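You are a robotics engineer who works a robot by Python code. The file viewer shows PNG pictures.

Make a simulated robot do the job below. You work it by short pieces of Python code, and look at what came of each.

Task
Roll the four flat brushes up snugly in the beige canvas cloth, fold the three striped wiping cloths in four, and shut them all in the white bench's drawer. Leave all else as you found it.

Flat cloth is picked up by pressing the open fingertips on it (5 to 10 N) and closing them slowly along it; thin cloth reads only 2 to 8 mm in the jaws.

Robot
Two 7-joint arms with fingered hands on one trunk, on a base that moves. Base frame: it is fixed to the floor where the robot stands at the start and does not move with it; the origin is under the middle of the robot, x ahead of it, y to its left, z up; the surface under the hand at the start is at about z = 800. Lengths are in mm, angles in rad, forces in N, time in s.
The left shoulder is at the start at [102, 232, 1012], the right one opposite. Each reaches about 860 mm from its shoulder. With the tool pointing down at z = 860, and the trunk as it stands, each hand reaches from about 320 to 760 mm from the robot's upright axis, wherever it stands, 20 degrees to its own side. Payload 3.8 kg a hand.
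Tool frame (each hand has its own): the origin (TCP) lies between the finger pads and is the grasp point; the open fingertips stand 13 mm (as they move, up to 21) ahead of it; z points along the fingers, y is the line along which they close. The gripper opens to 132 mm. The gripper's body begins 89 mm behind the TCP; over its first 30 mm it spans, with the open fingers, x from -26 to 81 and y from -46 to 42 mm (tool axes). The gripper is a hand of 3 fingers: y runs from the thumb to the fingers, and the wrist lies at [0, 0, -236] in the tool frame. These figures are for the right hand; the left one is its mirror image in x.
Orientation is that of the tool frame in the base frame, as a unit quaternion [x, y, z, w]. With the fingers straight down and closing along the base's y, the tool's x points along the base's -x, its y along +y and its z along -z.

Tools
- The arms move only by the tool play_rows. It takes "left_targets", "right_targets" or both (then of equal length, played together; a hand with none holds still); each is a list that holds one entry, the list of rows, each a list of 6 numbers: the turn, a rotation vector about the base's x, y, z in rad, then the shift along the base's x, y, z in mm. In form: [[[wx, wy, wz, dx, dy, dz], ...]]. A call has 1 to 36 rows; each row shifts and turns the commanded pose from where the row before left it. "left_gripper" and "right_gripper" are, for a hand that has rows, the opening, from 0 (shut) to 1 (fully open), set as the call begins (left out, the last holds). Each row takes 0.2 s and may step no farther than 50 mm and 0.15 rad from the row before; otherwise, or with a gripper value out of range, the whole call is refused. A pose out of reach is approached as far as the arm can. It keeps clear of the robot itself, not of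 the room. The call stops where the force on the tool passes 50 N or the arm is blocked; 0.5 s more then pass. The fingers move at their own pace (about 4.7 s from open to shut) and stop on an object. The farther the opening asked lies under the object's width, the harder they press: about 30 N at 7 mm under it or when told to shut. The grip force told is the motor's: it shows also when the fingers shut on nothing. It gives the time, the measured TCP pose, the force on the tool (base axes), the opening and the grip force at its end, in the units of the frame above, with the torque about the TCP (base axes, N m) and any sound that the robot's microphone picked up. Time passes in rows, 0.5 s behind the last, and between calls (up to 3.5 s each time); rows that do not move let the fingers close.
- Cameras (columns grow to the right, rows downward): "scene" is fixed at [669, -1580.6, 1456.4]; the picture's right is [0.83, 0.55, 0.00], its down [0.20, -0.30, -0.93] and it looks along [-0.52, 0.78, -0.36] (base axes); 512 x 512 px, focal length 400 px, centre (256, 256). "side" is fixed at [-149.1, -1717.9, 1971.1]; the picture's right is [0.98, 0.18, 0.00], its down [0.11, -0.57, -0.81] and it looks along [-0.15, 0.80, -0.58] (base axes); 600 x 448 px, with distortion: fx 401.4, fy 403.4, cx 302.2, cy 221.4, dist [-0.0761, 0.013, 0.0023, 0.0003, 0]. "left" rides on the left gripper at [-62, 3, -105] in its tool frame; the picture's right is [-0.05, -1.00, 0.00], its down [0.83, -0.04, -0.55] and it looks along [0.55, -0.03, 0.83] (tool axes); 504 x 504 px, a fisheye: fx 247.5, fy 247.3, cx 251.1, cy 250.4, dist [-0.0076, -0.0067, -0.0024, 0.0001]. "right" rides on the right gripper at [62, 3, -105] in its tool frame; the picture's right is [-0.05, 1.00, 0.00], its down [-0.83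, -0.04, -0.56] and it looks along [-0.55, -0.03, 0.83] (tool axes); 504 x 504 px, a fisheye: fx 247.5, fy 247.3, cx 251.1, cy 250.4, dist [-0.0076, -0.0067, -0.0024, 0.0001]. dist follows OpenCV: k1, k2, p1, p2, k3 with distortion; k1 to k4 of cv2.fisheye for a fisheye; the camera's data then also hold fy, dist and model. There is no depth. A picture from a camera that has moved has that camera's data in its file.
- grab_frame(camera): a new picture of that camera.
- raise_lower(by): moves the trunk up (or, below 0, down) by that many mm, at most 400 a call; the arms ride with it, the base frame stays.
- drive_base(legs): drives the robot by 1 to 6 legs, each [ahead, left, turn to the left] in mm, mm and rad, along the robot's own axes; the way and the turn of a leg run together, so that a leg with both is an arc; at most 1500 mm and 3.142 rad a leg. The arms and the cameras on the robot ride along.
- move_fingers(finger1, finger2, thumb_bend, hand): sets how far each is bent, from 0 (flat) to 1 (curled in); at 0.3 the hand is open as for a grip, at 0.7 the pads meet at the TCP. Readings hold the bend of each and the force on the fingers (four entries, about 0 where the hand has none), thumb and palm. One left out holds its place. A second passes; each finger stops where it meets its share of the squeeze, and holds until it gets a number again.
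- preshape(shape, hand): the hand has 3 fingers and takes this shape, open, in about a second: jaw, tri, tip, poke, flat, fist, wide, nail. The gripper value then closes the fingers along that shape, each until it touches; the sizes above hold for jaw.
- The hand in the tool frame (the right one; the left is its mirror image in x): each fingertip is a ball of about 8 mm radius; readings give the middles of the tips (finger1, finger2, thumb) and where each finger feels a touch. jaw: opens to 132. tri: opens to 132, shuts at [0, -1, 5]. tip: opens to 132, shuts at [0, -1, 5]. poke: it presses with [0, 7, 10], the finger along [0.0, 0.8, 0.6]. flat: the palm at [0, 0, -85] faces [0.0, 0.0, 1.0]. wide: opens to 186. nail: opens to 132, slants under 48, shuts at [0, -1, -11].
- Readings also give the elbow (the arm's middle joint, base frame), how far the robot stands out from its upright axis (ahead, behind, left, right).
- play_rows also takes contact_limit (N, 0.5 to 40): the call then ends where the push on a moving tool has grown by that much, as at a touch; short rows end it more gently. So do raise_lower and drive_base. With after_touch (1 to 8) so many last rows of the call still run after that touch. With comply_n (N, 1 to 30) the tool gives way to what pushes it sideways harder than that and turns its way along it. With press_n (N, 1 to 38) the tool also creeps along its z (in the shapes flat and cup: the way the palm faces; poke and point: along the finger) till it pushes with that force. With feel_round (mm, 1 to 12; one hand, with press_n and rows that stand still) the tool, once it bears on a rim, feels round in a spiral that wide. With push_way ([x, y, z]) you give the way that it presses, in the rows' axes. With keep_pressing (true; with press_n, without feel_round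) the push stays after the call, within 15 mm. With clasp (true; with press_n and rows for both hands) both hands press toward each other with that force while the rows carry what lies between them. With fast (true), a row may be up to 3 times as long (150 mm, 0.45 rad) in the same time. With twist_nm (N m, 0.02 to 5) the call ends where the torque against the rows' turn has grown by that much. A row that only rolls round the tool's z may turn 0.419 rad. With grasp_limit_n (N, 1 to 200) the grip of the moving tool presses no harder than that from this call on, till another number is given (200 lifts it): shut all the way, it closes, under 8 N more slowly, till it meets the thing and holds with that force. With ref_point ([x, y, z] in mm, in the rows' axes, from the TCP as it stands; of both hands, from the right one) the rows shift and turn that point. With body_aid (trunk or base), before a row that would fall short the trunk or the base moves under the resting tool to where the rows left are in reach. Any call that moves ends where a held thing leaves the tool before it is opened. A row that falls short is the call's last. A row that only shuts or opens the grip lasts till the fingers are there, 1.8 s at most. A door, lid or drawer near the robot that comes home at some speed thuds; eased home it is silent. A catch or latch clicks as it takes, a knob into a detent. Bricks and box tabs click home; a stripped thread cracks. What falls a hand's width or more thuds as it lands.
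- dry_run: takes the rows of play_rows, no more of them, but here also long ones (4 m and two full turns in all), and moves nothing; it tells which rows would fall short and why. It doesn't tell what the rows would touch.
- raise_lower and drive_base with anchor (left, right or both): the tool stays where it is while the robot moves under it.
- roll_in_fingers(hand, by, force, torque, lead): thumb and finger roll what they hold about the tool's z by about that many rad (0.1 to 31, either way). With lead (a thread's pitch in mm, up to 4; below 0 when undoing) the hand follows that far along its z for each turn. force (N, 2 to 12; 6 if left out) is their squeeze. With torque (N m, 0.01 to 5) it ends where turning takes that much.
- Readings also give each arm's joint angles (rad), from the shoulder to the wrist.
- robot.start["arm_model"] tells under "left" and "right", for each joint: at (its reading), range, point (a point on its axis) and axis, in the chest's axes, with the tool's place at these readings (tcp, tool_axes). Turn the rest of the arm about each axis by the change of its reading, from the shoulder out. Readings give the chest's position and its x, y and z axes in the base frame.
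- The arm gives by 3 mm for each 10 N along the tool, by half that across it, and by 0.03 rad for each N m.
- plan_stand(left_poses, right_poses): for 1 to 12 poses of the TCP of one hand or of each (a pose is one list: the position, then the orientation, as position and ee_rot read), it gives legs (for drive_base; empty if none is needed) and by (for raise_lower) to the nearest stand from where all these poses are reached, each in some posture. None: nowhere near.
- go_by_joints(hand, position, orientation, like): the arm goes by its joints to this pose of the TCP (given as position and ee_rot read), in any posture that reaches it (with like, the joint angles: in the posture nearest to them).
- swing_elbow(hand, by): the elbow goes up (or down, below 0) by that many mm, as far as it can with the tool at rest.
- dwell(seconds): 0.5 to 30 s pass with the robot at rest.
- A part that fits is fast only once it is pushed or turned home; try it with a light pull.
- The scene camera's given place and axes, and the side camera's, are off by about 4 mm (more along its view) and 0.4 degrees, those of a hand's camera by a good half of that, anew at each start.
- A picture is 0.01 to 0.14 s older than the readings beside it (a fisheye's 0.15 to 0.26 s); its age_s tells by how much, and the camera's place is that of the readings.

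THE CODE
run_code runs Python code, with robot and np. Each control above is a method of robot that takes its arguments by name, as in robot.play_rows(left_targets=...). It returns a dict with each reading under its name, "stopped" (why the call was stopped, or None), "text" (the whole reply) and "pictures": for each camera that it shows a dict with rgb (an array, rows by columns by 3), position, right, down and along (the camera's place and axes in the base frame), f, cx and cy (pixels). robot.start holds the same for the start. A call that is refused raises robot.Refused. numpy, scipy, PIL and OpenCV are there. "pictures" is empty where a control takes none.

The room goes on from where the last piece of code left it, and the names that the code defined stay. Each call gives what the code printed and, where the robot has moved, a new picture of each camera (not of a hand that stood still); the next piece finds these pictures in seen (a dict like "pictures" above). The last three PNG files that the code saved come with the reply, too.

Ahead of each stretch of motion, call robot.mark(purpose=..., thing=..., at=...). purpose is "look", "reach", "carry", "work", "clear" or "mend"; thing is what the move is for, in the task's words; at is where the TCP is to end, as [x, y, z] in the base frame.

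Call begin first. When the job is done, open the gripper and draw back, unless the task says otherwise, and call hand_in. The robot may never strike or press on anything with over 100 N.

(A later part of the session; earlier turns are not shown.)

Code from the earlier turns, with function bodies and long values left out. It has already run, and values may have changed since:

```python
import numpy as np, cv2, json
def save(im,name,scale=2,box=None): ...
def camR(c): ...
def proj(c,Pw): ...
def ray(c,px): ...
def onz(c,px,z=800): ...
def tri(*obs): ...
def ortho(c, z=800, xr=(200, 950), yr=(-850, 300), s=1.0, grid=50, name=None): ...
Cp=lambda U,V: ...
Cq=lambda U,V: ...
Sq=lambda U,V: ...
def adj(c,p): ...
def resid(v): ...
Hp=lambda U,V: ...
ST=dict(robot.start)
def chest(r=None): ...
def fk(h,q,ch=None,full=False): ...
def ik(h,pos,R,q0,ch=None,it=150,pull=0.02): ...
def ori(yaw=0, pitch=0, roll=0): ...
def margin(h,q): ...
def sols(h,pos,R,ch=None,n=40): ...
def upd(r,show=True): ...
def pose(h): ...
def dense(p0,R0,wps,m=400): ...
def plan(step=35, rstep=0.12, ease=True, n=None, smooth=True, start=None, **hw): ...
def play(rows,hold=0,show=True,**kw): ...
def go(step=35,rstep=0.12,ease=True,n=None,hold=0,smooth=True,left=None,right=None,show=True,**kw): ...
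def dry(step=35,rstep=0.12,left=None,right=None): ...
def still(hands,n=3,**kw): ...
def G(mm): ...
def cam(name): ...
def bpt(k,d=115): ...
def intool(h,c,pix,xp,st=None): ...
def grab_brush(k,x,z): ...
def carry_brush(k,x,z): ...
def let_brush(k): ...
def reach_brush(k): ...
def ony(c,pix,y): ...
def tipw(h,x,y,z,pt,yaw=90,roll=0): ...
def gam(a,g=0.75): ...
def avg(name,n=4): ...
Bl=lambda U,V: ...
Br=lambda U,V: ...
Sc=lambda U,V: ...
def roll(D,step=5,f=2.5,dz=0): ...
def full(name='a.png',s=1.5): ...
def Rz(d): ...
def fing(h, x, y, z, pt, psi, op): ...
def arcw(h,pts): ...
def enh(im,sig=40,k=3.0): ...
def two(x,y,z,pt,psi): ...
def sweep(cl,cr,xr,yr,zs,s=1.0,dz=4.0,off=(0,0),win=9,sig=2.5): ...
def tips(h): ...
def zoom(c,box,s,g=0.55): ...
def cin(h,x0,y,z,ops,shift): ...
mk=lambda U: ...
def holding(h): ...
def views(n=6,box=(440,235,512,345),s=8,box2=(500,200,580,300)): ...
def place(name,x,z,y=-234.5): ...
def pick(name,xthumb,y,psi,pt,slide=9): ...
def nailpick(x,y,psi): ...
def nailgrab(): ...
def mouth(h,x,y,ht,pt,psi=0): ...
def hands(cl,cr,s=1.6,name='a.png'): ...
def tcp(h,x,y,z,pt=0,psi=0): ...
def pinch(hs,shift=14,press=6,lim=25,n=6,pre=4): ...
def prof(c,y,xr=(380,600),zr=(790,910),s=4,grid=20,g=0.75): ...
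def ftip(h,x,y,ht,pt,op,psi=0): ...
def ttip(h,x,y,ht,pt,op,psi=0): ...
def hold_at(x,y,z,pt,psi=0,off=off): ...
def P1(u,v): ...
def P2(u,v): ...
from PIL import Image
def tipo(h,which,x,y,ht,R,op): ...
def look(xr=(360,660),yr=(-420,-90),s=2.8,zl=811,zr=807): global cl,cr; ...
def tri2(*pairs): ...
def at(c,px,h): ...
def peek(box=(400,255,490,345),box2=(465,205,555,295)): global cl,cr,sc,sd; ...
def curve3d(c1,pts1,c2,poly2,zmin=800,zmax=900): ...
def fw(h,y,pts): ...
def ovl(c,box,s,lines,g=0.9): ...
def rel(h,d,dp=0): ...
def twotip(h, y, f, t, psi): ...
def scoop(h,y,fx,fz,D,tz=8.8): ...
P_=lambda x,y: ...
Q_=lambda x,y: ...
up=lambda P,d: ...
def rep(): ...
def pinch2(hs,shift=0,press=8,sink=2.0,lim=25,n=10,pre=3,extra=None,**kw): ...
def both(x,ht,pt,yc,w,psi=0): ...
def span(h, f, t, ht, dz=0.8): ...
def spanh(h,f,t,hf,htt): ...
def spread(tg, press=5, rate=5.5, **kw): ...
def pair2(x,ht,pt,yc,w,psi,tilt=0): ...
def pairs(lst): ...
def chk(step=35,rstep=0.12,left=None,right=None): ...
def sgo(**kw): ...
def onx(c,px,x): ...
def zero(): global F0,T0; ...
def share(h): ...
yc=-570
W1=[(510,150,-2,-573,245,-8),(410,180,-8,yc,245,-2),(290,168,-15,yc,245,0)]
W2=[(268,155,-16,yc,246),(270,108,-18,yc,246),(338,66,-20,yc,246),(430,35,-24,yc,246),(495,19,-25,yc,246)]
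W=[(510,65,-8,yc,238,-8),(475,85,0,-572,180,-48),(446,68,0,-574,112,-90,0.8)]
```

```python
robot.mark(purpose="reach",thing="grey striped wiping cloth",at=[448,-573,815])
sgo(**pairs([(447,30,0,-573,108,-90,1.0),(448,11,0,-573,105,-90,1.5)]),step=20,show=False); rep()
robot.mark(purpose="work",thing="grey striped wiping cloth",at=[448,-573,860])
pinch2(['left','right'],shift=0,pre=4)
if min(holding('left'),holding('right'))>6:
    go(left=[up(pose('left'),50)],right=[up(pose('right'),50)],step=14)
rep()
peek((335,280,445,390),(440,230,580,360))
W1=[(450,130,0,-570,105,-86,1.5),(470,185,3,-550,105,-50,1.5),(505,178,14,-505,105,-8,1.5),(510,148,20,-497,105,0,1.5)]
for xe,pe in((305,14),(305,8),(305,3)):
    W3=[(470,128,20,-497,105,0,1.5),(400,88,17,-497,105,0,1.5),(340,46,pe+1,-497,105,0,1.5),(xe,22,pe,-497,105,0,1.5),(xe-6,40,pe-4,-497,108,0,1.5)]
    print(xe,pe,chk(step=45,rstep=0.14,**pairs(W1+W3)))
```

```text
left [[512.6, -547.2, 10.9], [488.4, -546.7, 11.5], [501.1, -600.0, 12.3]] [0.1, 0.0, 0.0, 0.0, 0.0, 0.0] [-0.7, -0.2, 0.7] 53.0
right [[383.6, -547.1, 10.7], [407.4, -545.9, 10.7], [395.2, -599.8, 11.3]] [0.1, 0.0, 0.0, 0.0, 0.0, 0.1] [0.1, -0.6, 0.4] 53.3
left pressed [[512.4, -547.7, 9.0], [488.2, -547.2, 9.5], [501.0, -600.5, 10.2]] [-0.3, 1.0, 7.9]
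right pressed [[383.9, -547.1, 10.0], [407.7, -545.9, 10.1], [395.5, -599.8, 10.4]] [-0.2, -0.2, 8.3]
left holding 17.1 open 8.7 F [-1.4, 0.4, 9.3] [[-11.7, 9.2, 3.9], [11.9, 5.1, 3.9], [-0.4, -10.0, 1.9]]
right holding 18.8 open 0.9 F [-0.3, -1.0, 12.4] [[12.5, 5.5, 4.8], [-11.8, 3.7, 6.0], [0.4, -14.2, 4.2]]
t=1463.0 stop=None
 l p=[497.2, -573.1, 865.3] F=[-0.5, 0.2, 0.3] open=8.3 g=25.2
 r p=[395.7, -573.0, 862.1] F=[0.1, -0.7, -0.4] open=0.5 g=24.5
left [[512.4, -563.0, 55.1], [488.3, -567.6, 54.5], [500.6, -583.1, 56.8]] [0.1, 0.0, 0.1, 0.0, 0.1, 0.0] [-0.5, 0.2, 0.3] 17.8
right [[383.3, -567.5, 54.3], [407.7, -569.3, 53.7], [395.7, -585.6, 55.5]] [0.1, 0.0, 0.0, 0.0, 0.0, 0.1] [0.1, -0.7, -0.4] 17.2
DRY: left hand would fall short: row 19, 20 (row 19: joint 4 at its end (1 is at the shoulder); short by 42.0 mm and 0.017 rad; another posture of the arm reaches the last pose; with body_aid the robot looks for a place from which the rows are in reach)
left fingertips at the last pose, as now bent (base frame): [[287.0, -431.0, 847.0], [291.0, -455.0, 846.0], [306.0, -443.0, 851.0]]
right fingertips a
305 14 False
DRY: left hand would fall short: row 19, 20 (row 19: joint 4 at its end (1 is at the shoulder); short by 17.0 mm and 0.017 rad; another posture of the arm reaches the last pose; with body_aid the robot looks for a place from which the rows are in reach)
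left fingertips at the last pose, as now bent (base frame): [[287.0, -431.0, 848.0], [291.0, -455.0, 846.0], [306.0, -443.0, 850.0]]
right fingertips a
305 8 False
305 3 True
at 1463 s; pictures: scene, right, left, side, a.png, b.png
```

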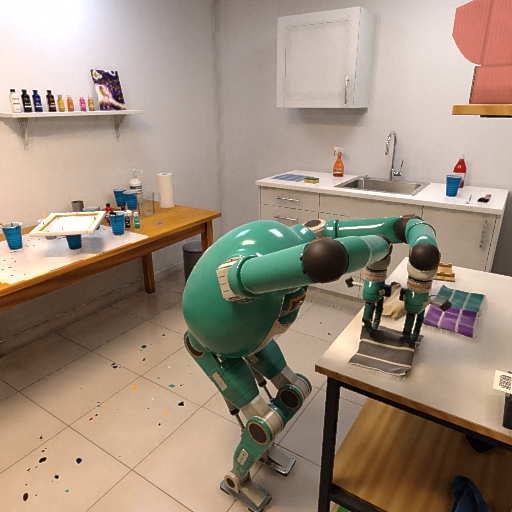

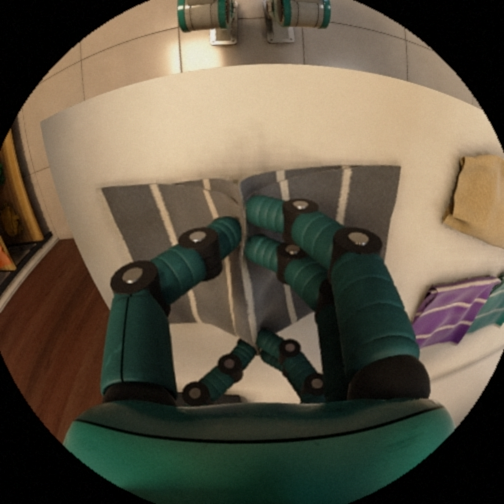

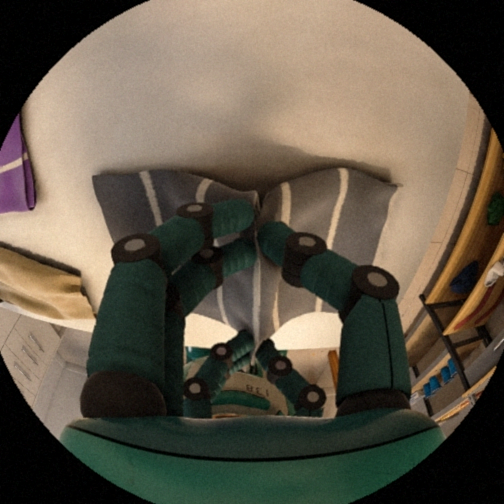

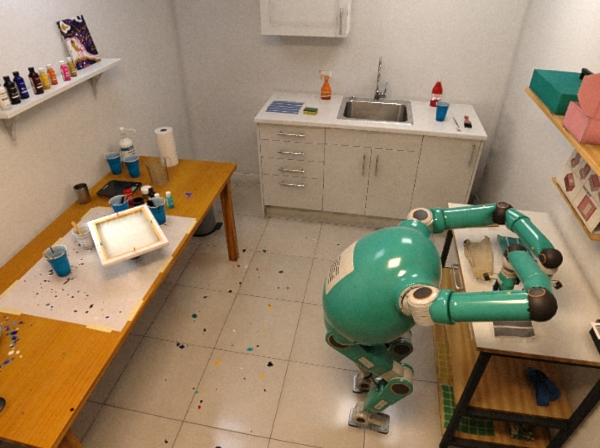

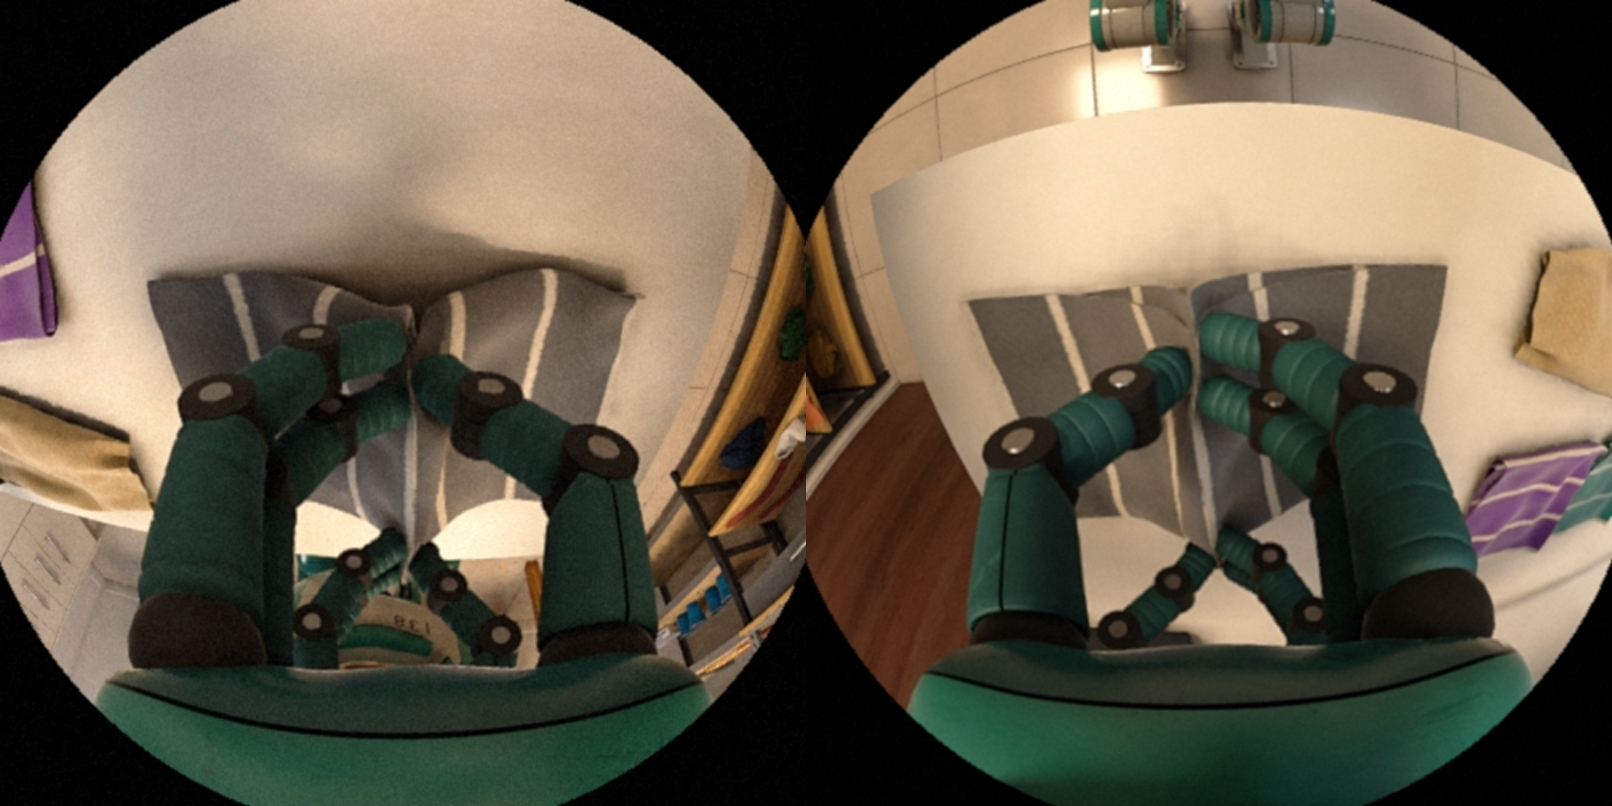

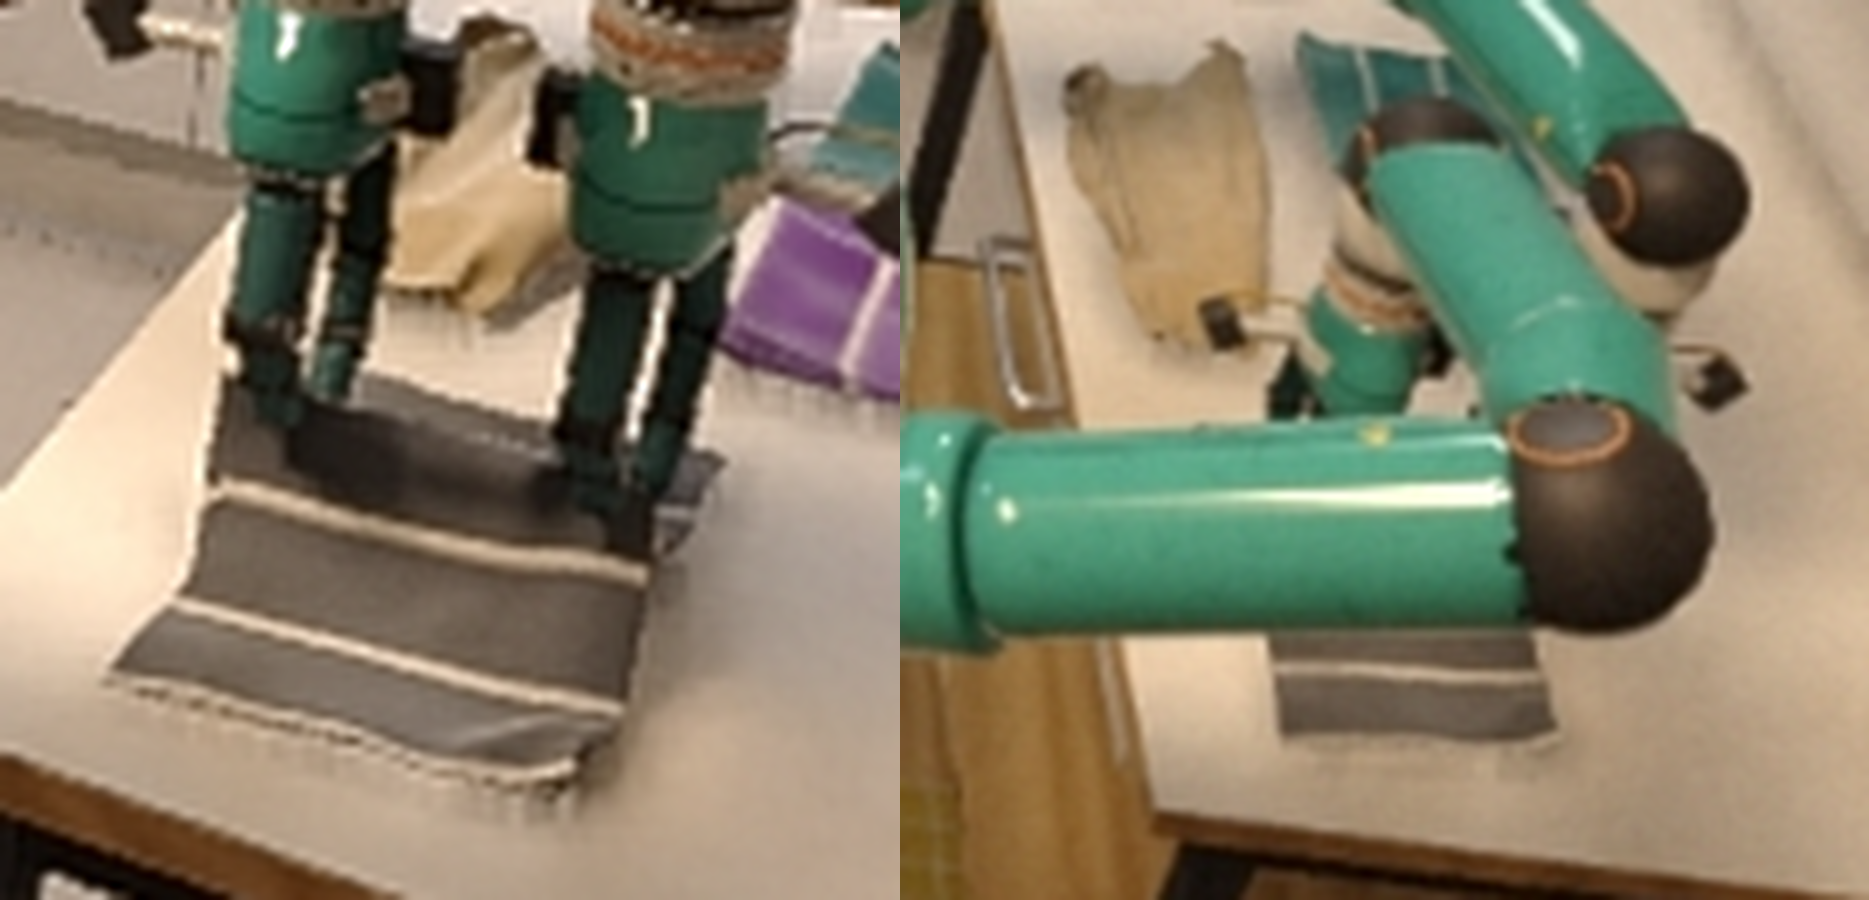

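```python
sc=avg('scene',4); sd=avg('side',4)
def planeimg(c,y,xr,zr,s=1.2,grid=50):
    xs=np.arange(xr[0],xr[1],1/s); zs=np.arange(zr[1],zr[0],-1/s); X,Z=np.meshgrid(xs,zs)
    uv=proj(c,np.stack([X,np.full_like(X,y),Z],-1)).astype(np.float32)
    im=np.ascontiguousarray(cv2.remap(np.asarray(c['rgb']).astype(np.uint8),uv[...,0],uv[...,1],cv2.INTER_CUBIC))
    im=(255*(im/255.)**0.7).astype(np.uint8); ov=im.copy()
    for x in range(int(np.ceil(xr[0]/grid)*grid),int(xr[1])+1,grid):
        q=int((x-xr[0])*s); cv2.line(ov,(q,0),(q,im.shape[0]),(255,255,0),1); 
    for z in range(int(np.ceil(zr[0]/grid)*grid),int(zr[1])+1,grid):
        r=int((zr[1]-z)*s); cv2.line(ov,(0,r),(im.shape[1],r),(255,255,0),1)
    im=cv2.addWeighted(im,0.7,ov,0.3,0)
    for x in range(int(np.ceil(xr[0]/grid)*grid),int(xr[1])+1,grid): cv2.putText(im,str(x),(int((x-xr[0])*s)+1,12),0,0.38,(255,0,0),1,cv2.LINE_AA)
    for z in range(int(np.ceil(zr[0]/grid)*grid),int(zr[1])+1,grid): cv2.putText(im,str(z),(2,int((zr[1]-z)*s)-2),0,0.38,(255,0,0),1,cv2.LINE_AA)
    return im
Image.fromarray(np.hstack([planeimg(sc,-553,(-350,400),(300,1200),1.1),planeimg(sd,-553,(-350,400),(300,1200),1.1)])).save('c.png')
print(ST['robot x, y, heading'],ST['stands out'],ST['chest position'])
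```

```text
[-13.9, -552.2, -0.003] [600.0, 290.0, 320.0, 370.0] [41.5, -553.1, 997.0]
at 1463 s; pictures: c.png
```

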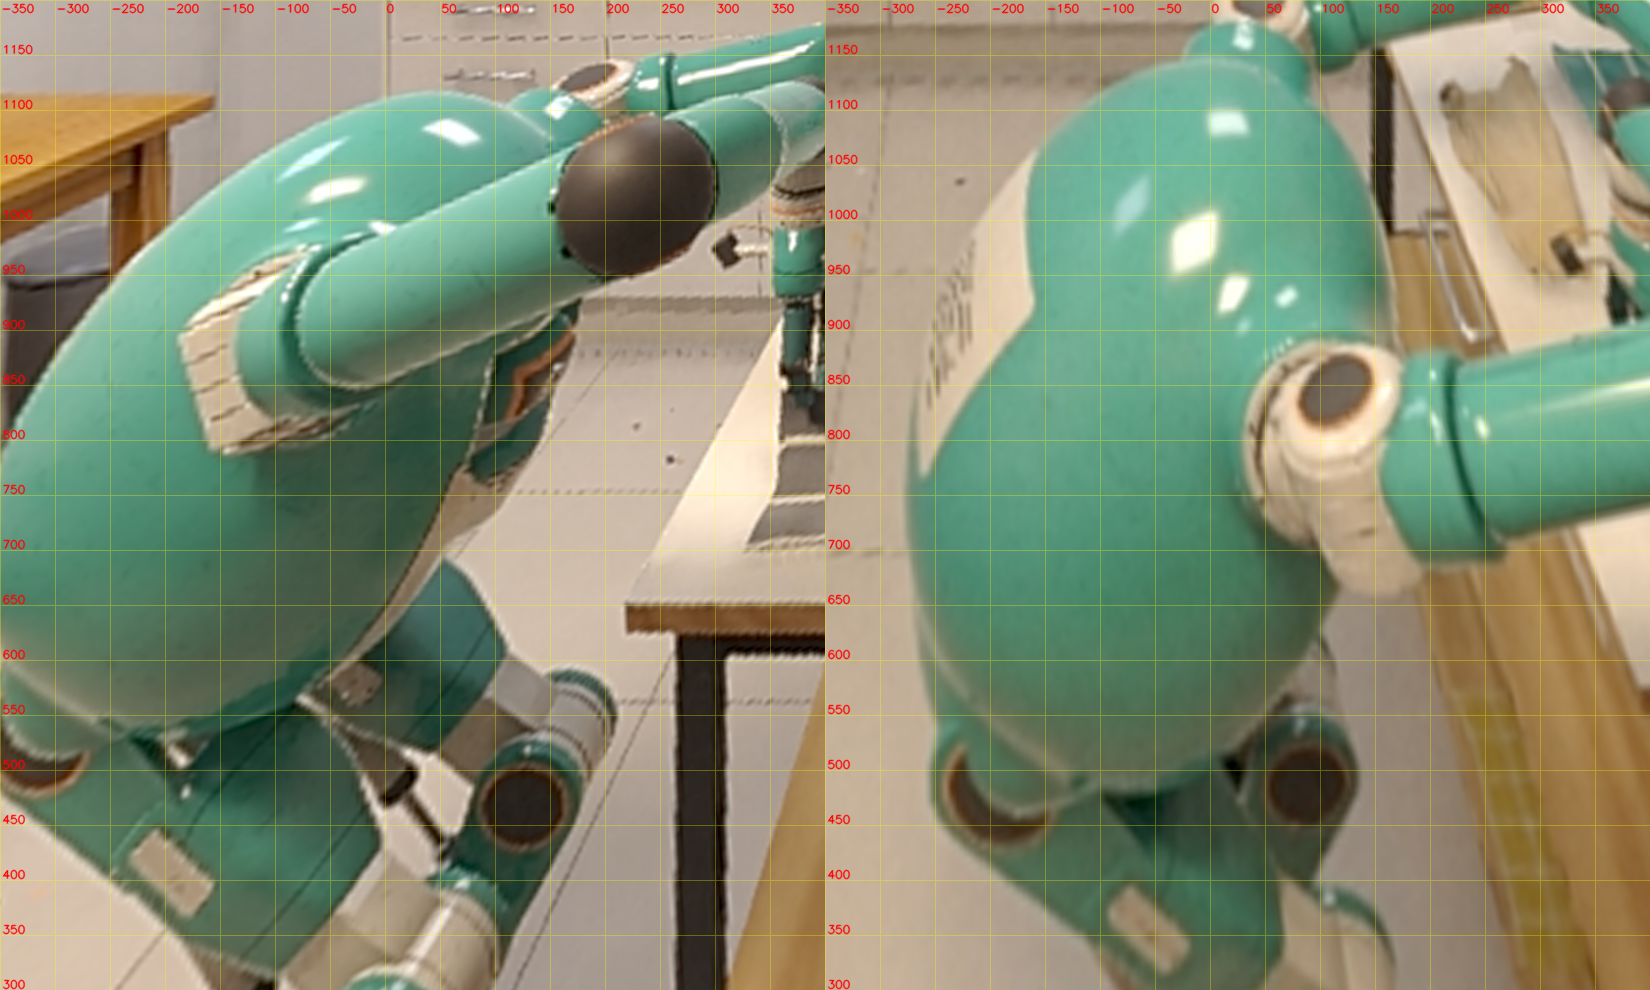

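```python
rep()
```

```text
left [[512.4, -563.0, 55.1], [488.3, -567.6, 54.5], [500.6, -583.1, 56.8]] [0.1, 0.0, 0.1, 0.0, 0.1, 0.0] [-0.5, 0.2, 0.3] 17.8
right [[383.3, -567.5, 54.3], [407.7, -569.3, 53.7], [395.7, -585.6, 55.5]] [0.1, 0.0, 0.0, 0.0, 0.0, 0.1] [0.1, -0.7, -0.4] 17.2
at 1463 s; pictures: none, as the robot has not moved
```

```python
peek((330,200,510,380),(380,170,580,350))
print({k:ST[k] for k in ST if k not in('text','pictures')})
Image.fromarray(np.hstack([cv2.resize(np.asarray(sc['rgb']),None,fx=1.75,fy=1.75),cv2.resize(np.asarray(sd['rgb'])[:, 100:],(1000,896))]).astype(np.uint8)).save('c.png')
```

```text
{'stopped': None, 'clock': 1463.0, 'left_position': [497.2, -573.1, 865.3], 'left_ee_rot': [-0.001, 1.0, -0.001, -0.014], 'left_force': [-0.5, 0.2, 0.3], 'left_wrist_torque': [-0.05, -0.03, -0.01], 'left_opening': 8.3, 'left_grasp_force': 25.2, 'left_shape': 'jaw', 'left_bend': [0.7, 0.71, 0.67], 'left_finger forces': [0.1, 0.0, 0.1, 0.0, 0.1, 0.0], 'left_fingertips': [[-12.3, 10.1, 3.2], [11.8, 5.5, 4.5], [-0.4, -10.0, 1.9]], 'left_joint angles': [2.313, 0.698, -1.354, 1.501, -1.318, 1.628, -0.243], 'left_elbow': [404.0, -292.1, 1080.1], 'right_position': [395.7, -573.0, 862.1], 'right_ee_rot': [0.0, 1.0, 0.0, 0.014], 'right_force': [0.1, -0.7, -0.4], 'right_wrist_torque': [0.12, -0.02, -0.03], 'right_opening': 0.5, 'right_grasp_force': 24.5, 'right_shape': 'jaw', 'right_bend': [0.71, 0.72, 0.67], 'right_finger forces': [0.1, 0.0, 0.0, 0.0, 0.0, 0.1], 'right_fingertips': [[12.5, 5.5, 4.8], [-11.8, 3.7, 6.0], [0.1, -12.6, 3.9]], 'right_joint angles': [2.56, 0.894, -1.611, 2.019, 1.953, -1.344, 0.014], 'right_elbow': [364.1, -866.1, 1153.9], 'trunk travel left (down, up)': [-295.0, 187.0], 'robot x, y, heading': [-13.9, -552.2, -0.003], 'stands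 out': [600.0, 290.0, 320.0, 370.0], 'chest position': [41.5, -553.1, 997.0], 'chest axes': [[0.8402, -0.0052, -0.5422], [0.0062, 1.0, 0.0], [0.5422, -0.0034, 0.8403]], 'arm_model': {'left': {'at': [2.45899, 1.18787, -1.27863, 1.98741, -1.07285, 1.7181, -0.16301], 'range': [[-1.15192, 2.96706], [-0.40143, 2.56563], [-2.56563, 2.56563], [0.03491, 2.51327], [-2.86234, 2.86234], [-2.00713, 2.00713], [-3.00197, 3.00197]], 'point': [[20.0, 173.9, 0.0], [32.9, 232.2, 34.6], [71.4, 289.9, 102.0], [168.5, 400.8, 275.5], [188.2, 314.5, 321.5], [200.9, 117.4, 365.4], [230.6, 117.3, 319.1]], 'axis': [[0.0, -0.9553, -0.2955], [-0.776, -0.1864, 0.6026], [-0.3981, -0.5964, -0.6971], [0.884, -0.0464, -0.4651], [-0.063, 0.9742, -0.2169], [0.8292, 0.172, 0.5319], [-0.5402, 0.0018, 0.8416]], 'slides': [False, False, False, False, False, False, False], 'tcp': [328.6, 117.0, 166.5], 'tool_axes': [[-0.8415, -0.01, -0.5401], [-0.0074, 1.0, -0.0069], [0.5402, -0.0018, -0.8416]]}, 'right': {'at': [0.34488, 2.34921, 0.81978, 1.92911, 2.40524, -1.67796, -0.65555], 'range': [[-1.15192, 2.96706], [-0.40143, 2.56563], [-2.56563, 2.56563], [0.03491, 2.51327], [-2.86234, 2.86234], [-2.00713, 2.00713], [-3.00197, 3.00197]], 'point': [[20.0, -173.9, 0.0], [26.9, -242.6, 1.1], [11.8, -312.2, 66.6], [-10.8, -457.9, 240.0], [32.2, -397.0, 306.3], [123.4, -237.8, 391.8], [153.4, -237.8, 345.7]], 'axis': [[0.0, -0.9553, 0.2955], [-0.9411, -0.0999, -0.3229], [-0.1556, -0.7201, 0.6762], [-0.8928, 0.3955, 0.2158], [0.4505, 0.7864, 0.4226], [0.6632, -0.6117, 0.4313], [0.546, 0.0013, -0.8378]], 'slides': [False, False, False, False, False, False, False], 'tcp': [252.4, -237.6, 193.8], 'tool_axes': [[-0.8378, 0.0027, -0.546], [0.0016, 1.0, 0.0025], [0.546, 0.0013, -0.8378]]}}, "left joints allow a turn about the tool's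 z of": [2.793, -3.316], 'left_mean force': [-1.37, 0.74, 9.47], 'left_touch': [None, None, [-1.9, -8.4, 14.0]], 'right_mean force': [-0.28, -0.95, 12.54], 'stopped in row 5 (left hand)': 'the held thing left the tool; the commanded pose is now the measured one', "right joints allow a turn about the tool's z of": [3.142, -3.142], 'right_touch': [None, None, [4.4, -9.9, 15.3]], 'right_still pressing with': 8, 'stopped in row 3 (left hand)': 'the held thing left the tool; the commanded pose is now the measured one', 'stopped in row 4 (right hand)': 'the held thing left the tool; the commanded pose is now the measured one', 'stopped in row 3 (right hand)': 'the held thing left the tool; the commanded pose is now the measured one', 'stopped in row 2 (right hand)': 'the held thing left the tool; the commanded pose is now the measured one', 'left_still pressing with': 8, 'stopped in row 6 (left hand)': 'the held thing left the tool; the commanded pose is now the measured one', 'stopped in row 6 (right hand)': "the force on the tool changed by as much as was asked; the commanded pose now lies on the row's line, as far along as the tool got", 'stopped in row 4 (left hand)': 'the held thing left the tool; the commanded pose is now the measured one', 'stopped in row 9 (right hand)': 'the held thing left the tool; the commanded pose is now the measured one', 'right hand out of reach, approached as far as the arm can': 'row 5 (row 5: the arm is stretched; short by 20.0 mm and 0.035 rad)', 'stopped in row 2 (left hand)': 'the held thing left the tool; the commanded pose is now the measured one'}
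at 1463 s; pictures: a.png, b.png, c.png
```

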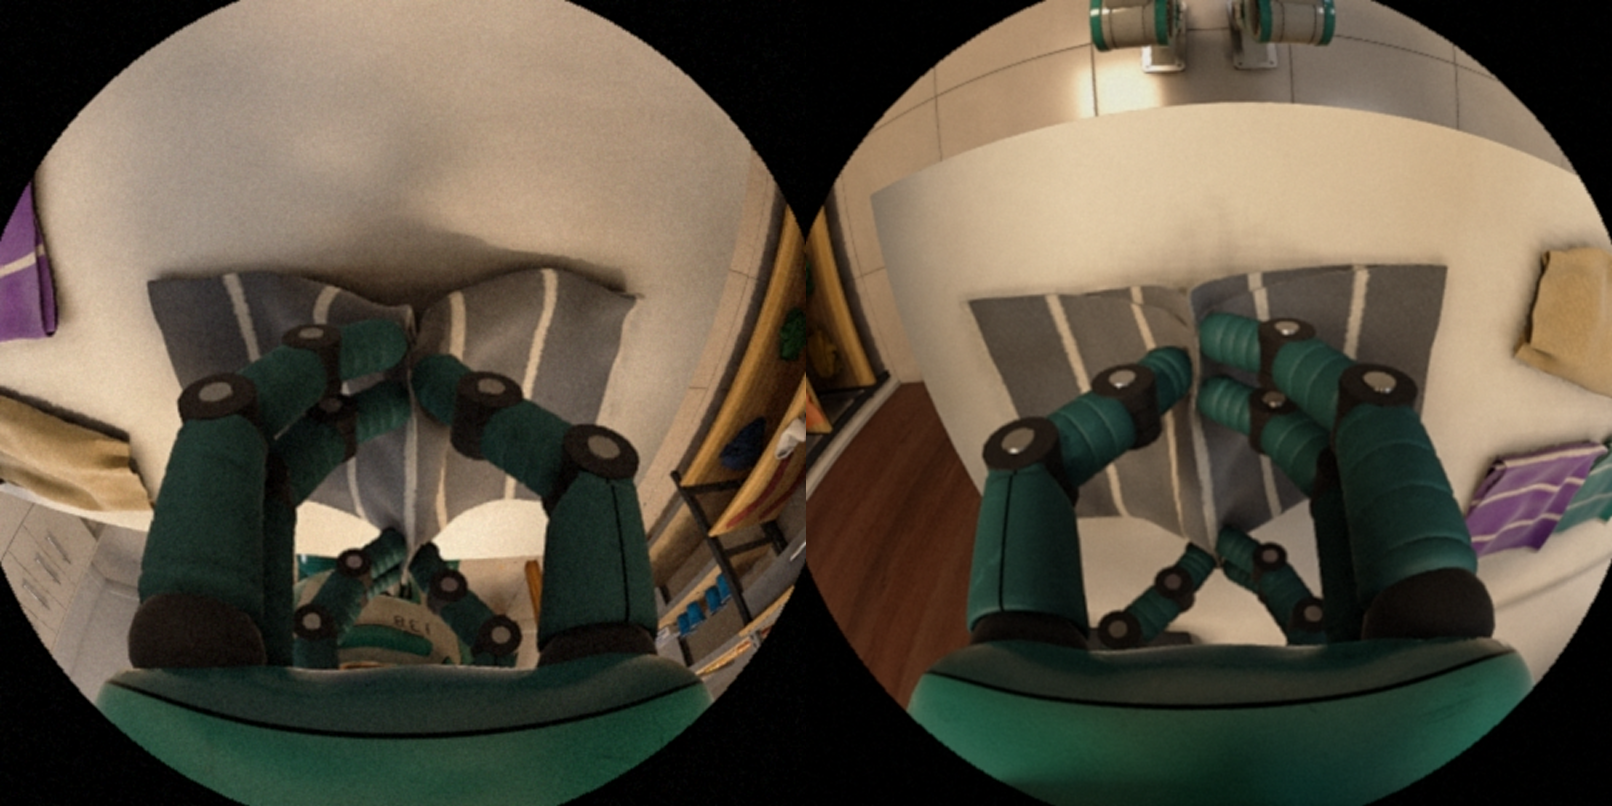

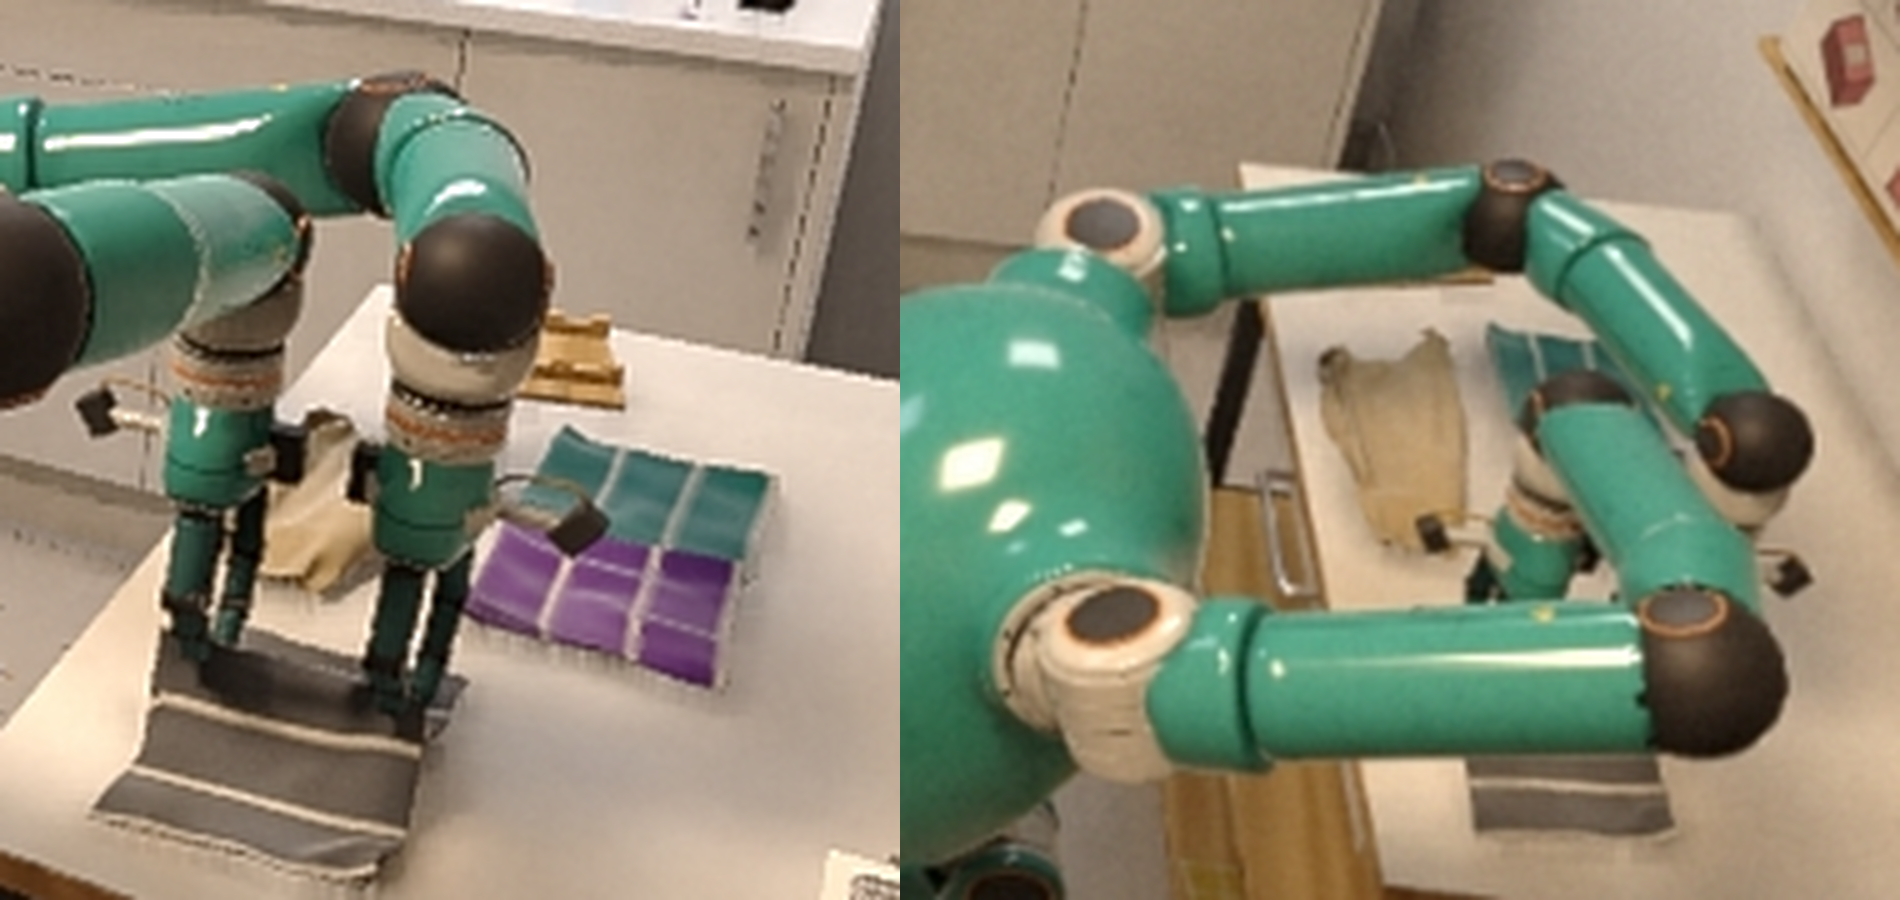

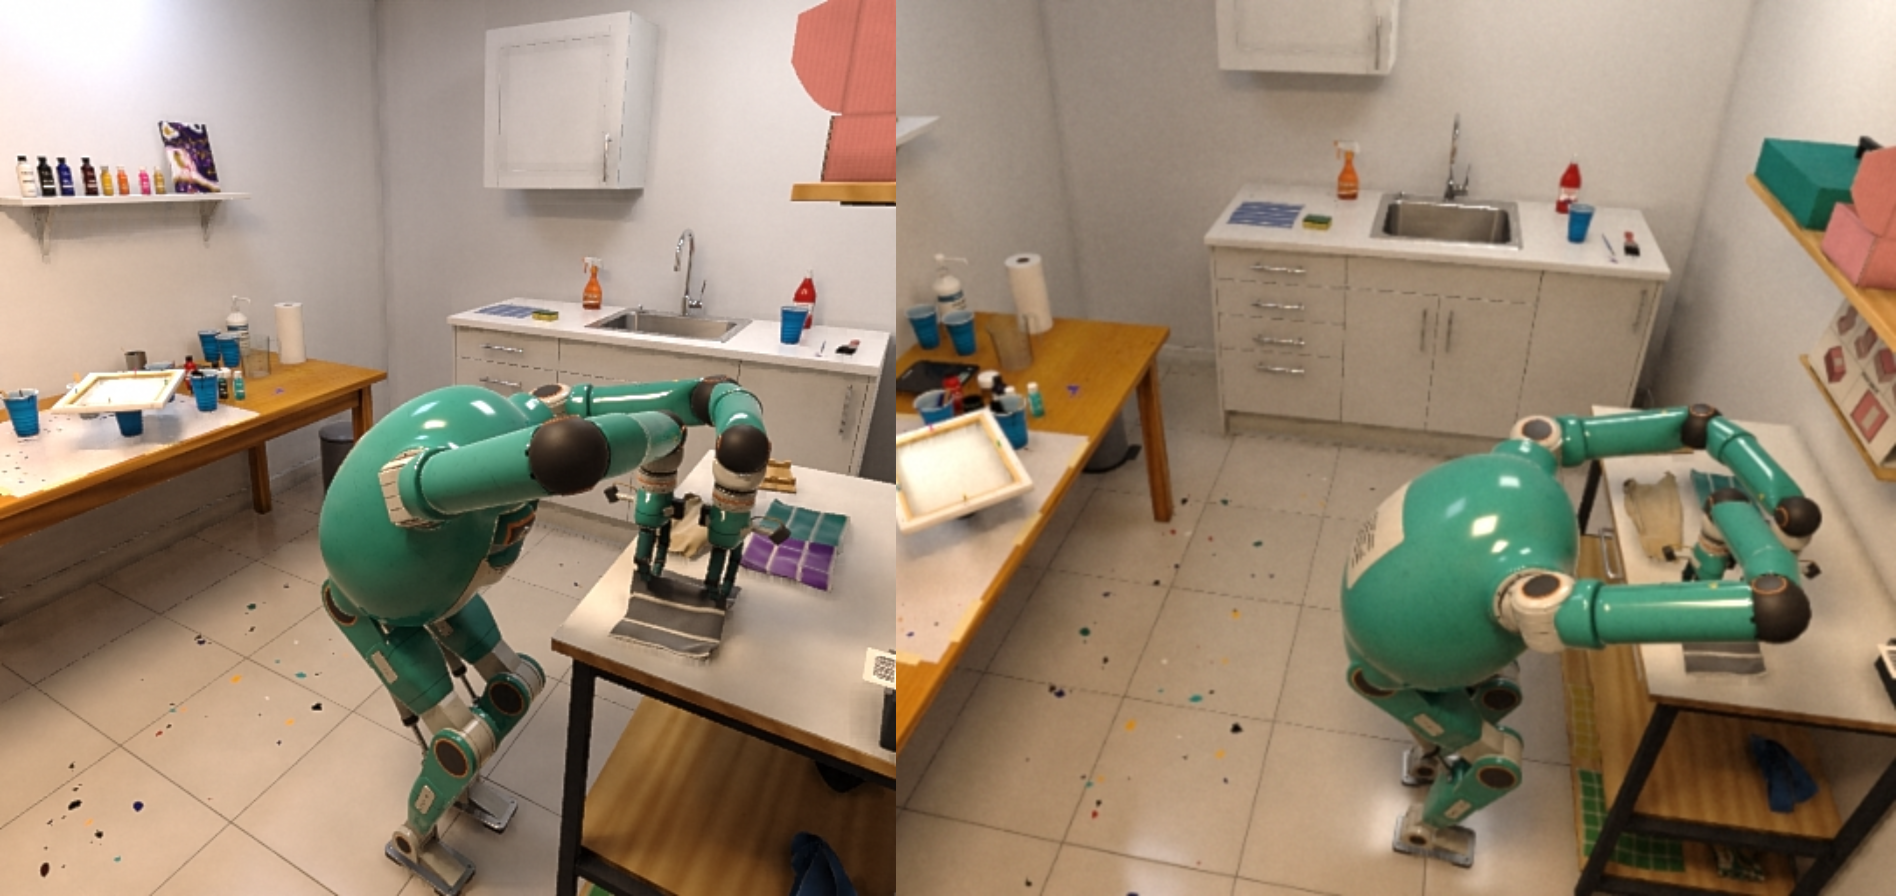

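```python
W1=[(450,130,0,-570,105,-86,1.5),(465,185,3,-550,105,-50,1.5),(488,180,14,-505,105,-8,1.5),(490,165,20,-497,105,0,1.5)]
robot.mark(purpose='work',thing='grey striped wiping cloth',at=[490,-497,968])
sgo(**pairs(W1),step=22,rstep=0.09); rep()
peek((340,220,500,380),(400,180,560,340))
```

```text
t=1468.0 stop=None
 l p=[486.4, -444.6, 976.1] F=[-0.5, 0.3, 0.6] open=8.3 g=25.2
 r p=[488.1, -549.5, 971.9] F=[-0.3, -0.5, -0.4] open=0.0 g=25.0
left [[482.0, -433.2, 163.3], [485.8, -456.4, 163.6], [499.4, -444.2, 171.1]] [0.1, 0.0, 0.0, 0.0, 0.0, 0.0] [-0.5, 0.3, 0.6] 17.2
right [[486.1, -561.2, 162.7], [487.0, -537.1, 162.9], [500.4, -549.0, 169.9]] [0.0, 0.0, 0.0, 0.0, 0.1, 0.0] [-0.3, -0.5, -0.4] 15.5
at 1469 s; pictures: scene, right, left, side, a.png, b.png
```

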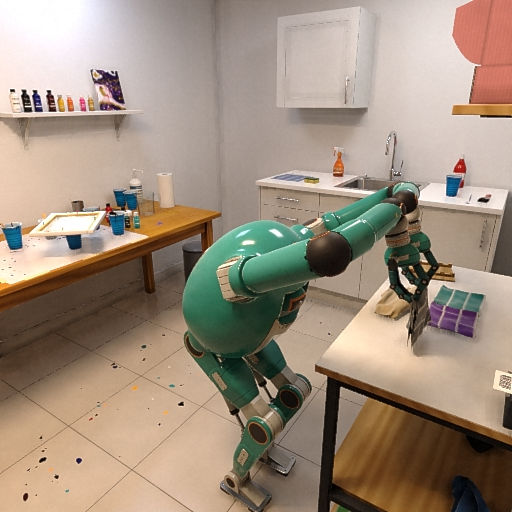

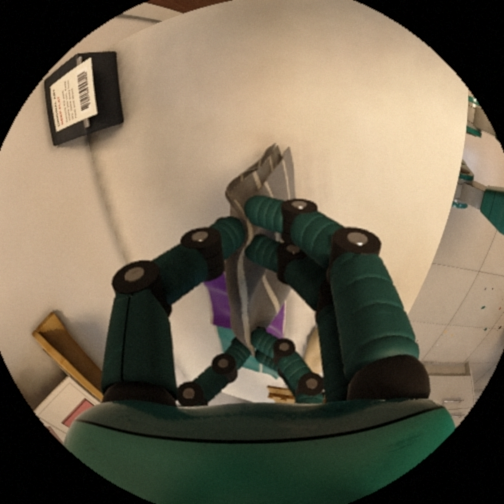

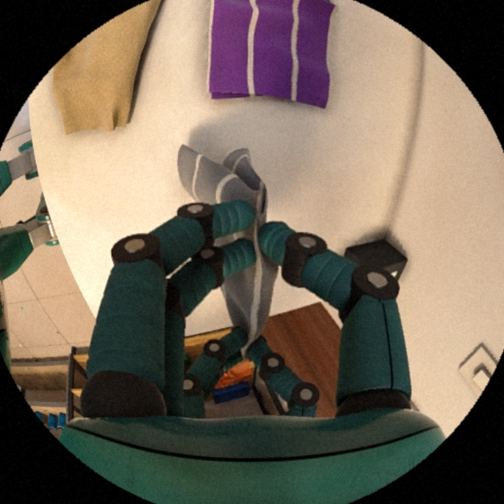

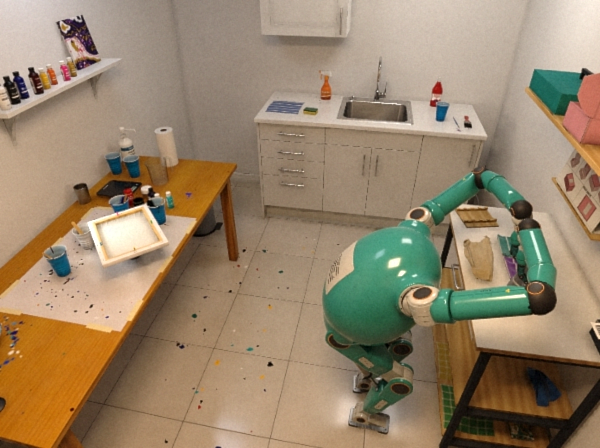

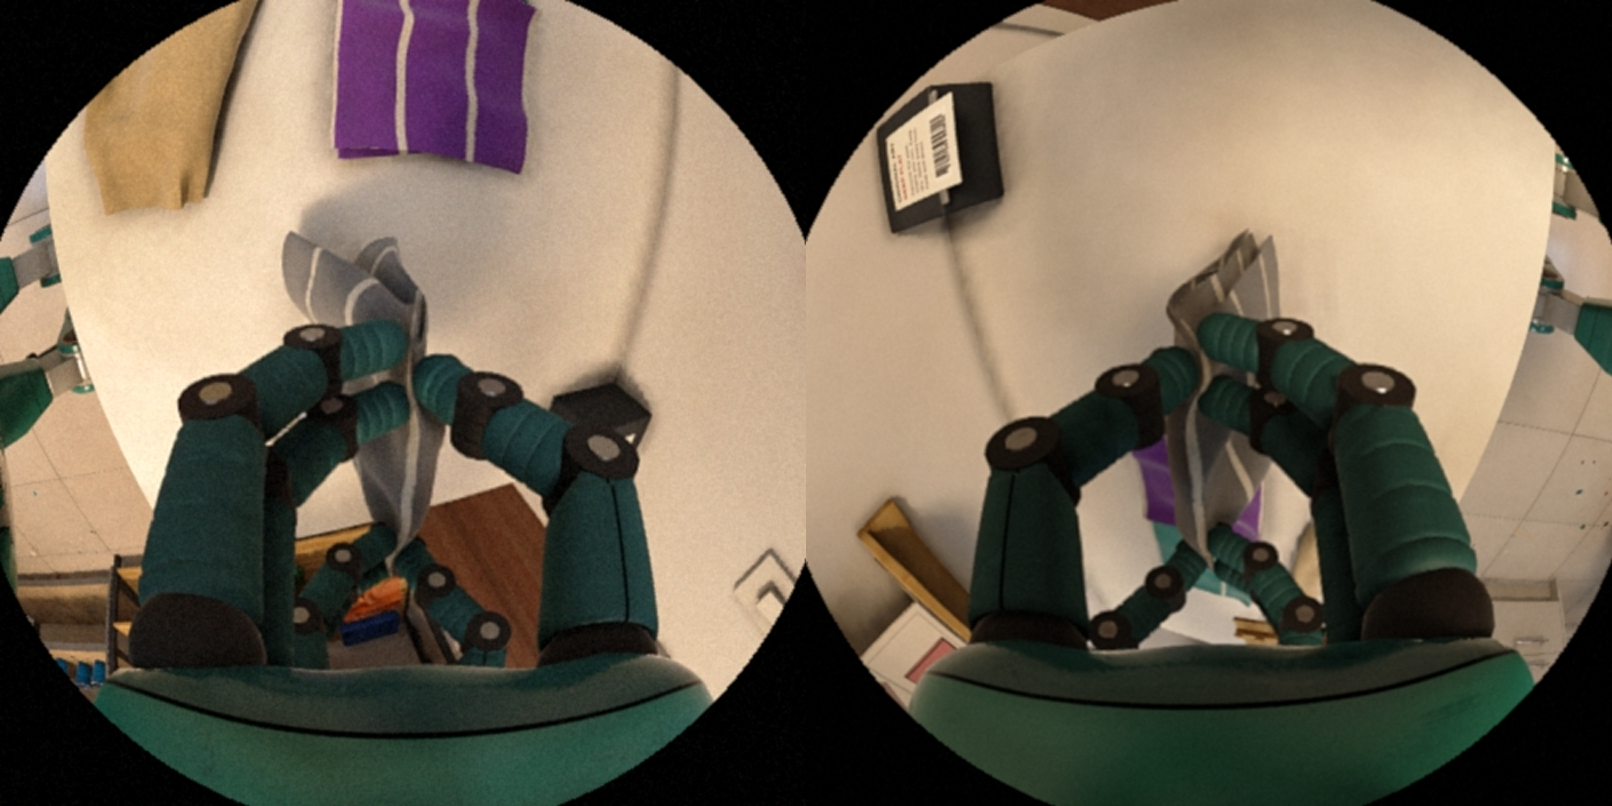

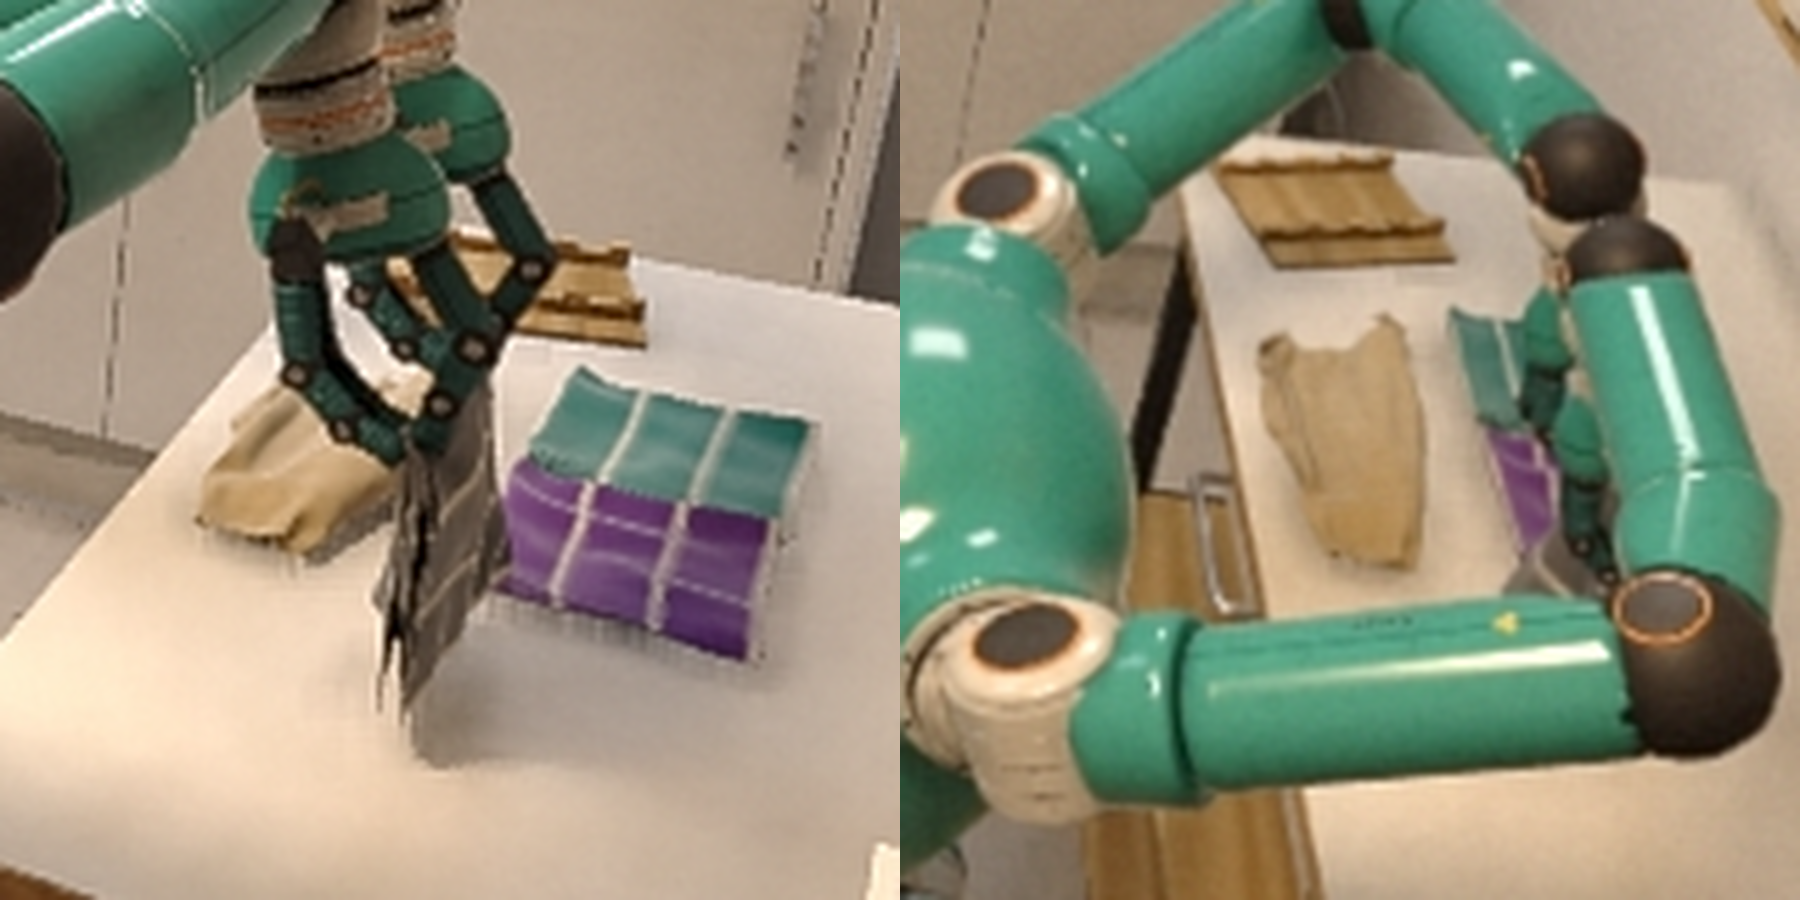

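```python
robot.mark(purpose='carry',thing='grey striped wiping cloth',at=[490,-497,968])
upd(robot.drive_base(legs=[[-126,72,0.003]],anchor='both')); rep(); print(ST['robot x, y, heading'])
pe=14
W3=[(470,140,20,-497,105,0,1.5),(440,120,20,-497,105,0,1.5),(390,86,17,-497,105,0,1.5),(340,46,pe+1,-497,105,0,1.5),(305,22,pe,-497,105,0,1.5)]
print(chk(**pairs(W3)))
peek((340,220,500,380),(400,180,560,340))
Image.fromarray(np.hstack([planeimg(sc,-570,(330,620),(780,1030),3),planeimg(sd,-570,(330,620),(780,1030),3)])).save('c.png')
```

```text
t=1472.9 stop=None
 l p=[487.7, -446.0, 976.2] F=[0.0, 0.3, 0.6] open=8.3 g=25.5
 r p=[490.2, -551.3, 972.1] F=[-0.2, -0.6, -0.5] open=0.0 g=24.9
left [[483.3, -434.6, 163.4], [487.1, -457.8, 163.7], [500.7, -445.6, 171.2]] [0.0, 0.0, 0.0, 0.1, 0.0, 0.1] [0.0, 0.3, 0.6] 17.2
right [[488.2, -563.0, 163.0], [489.1, -538.9, 163.1], [502.5, -550.8, 170.1]] [0.0, 0.0, 0.1, 0.0, 0.1, 0.0] [-0.2, -0.6, -0.5] 15.5
[-137.9, -481.3, -0.002]
True
at 1474 s; pictures: scene, side, a.png, b.png, c.png
```

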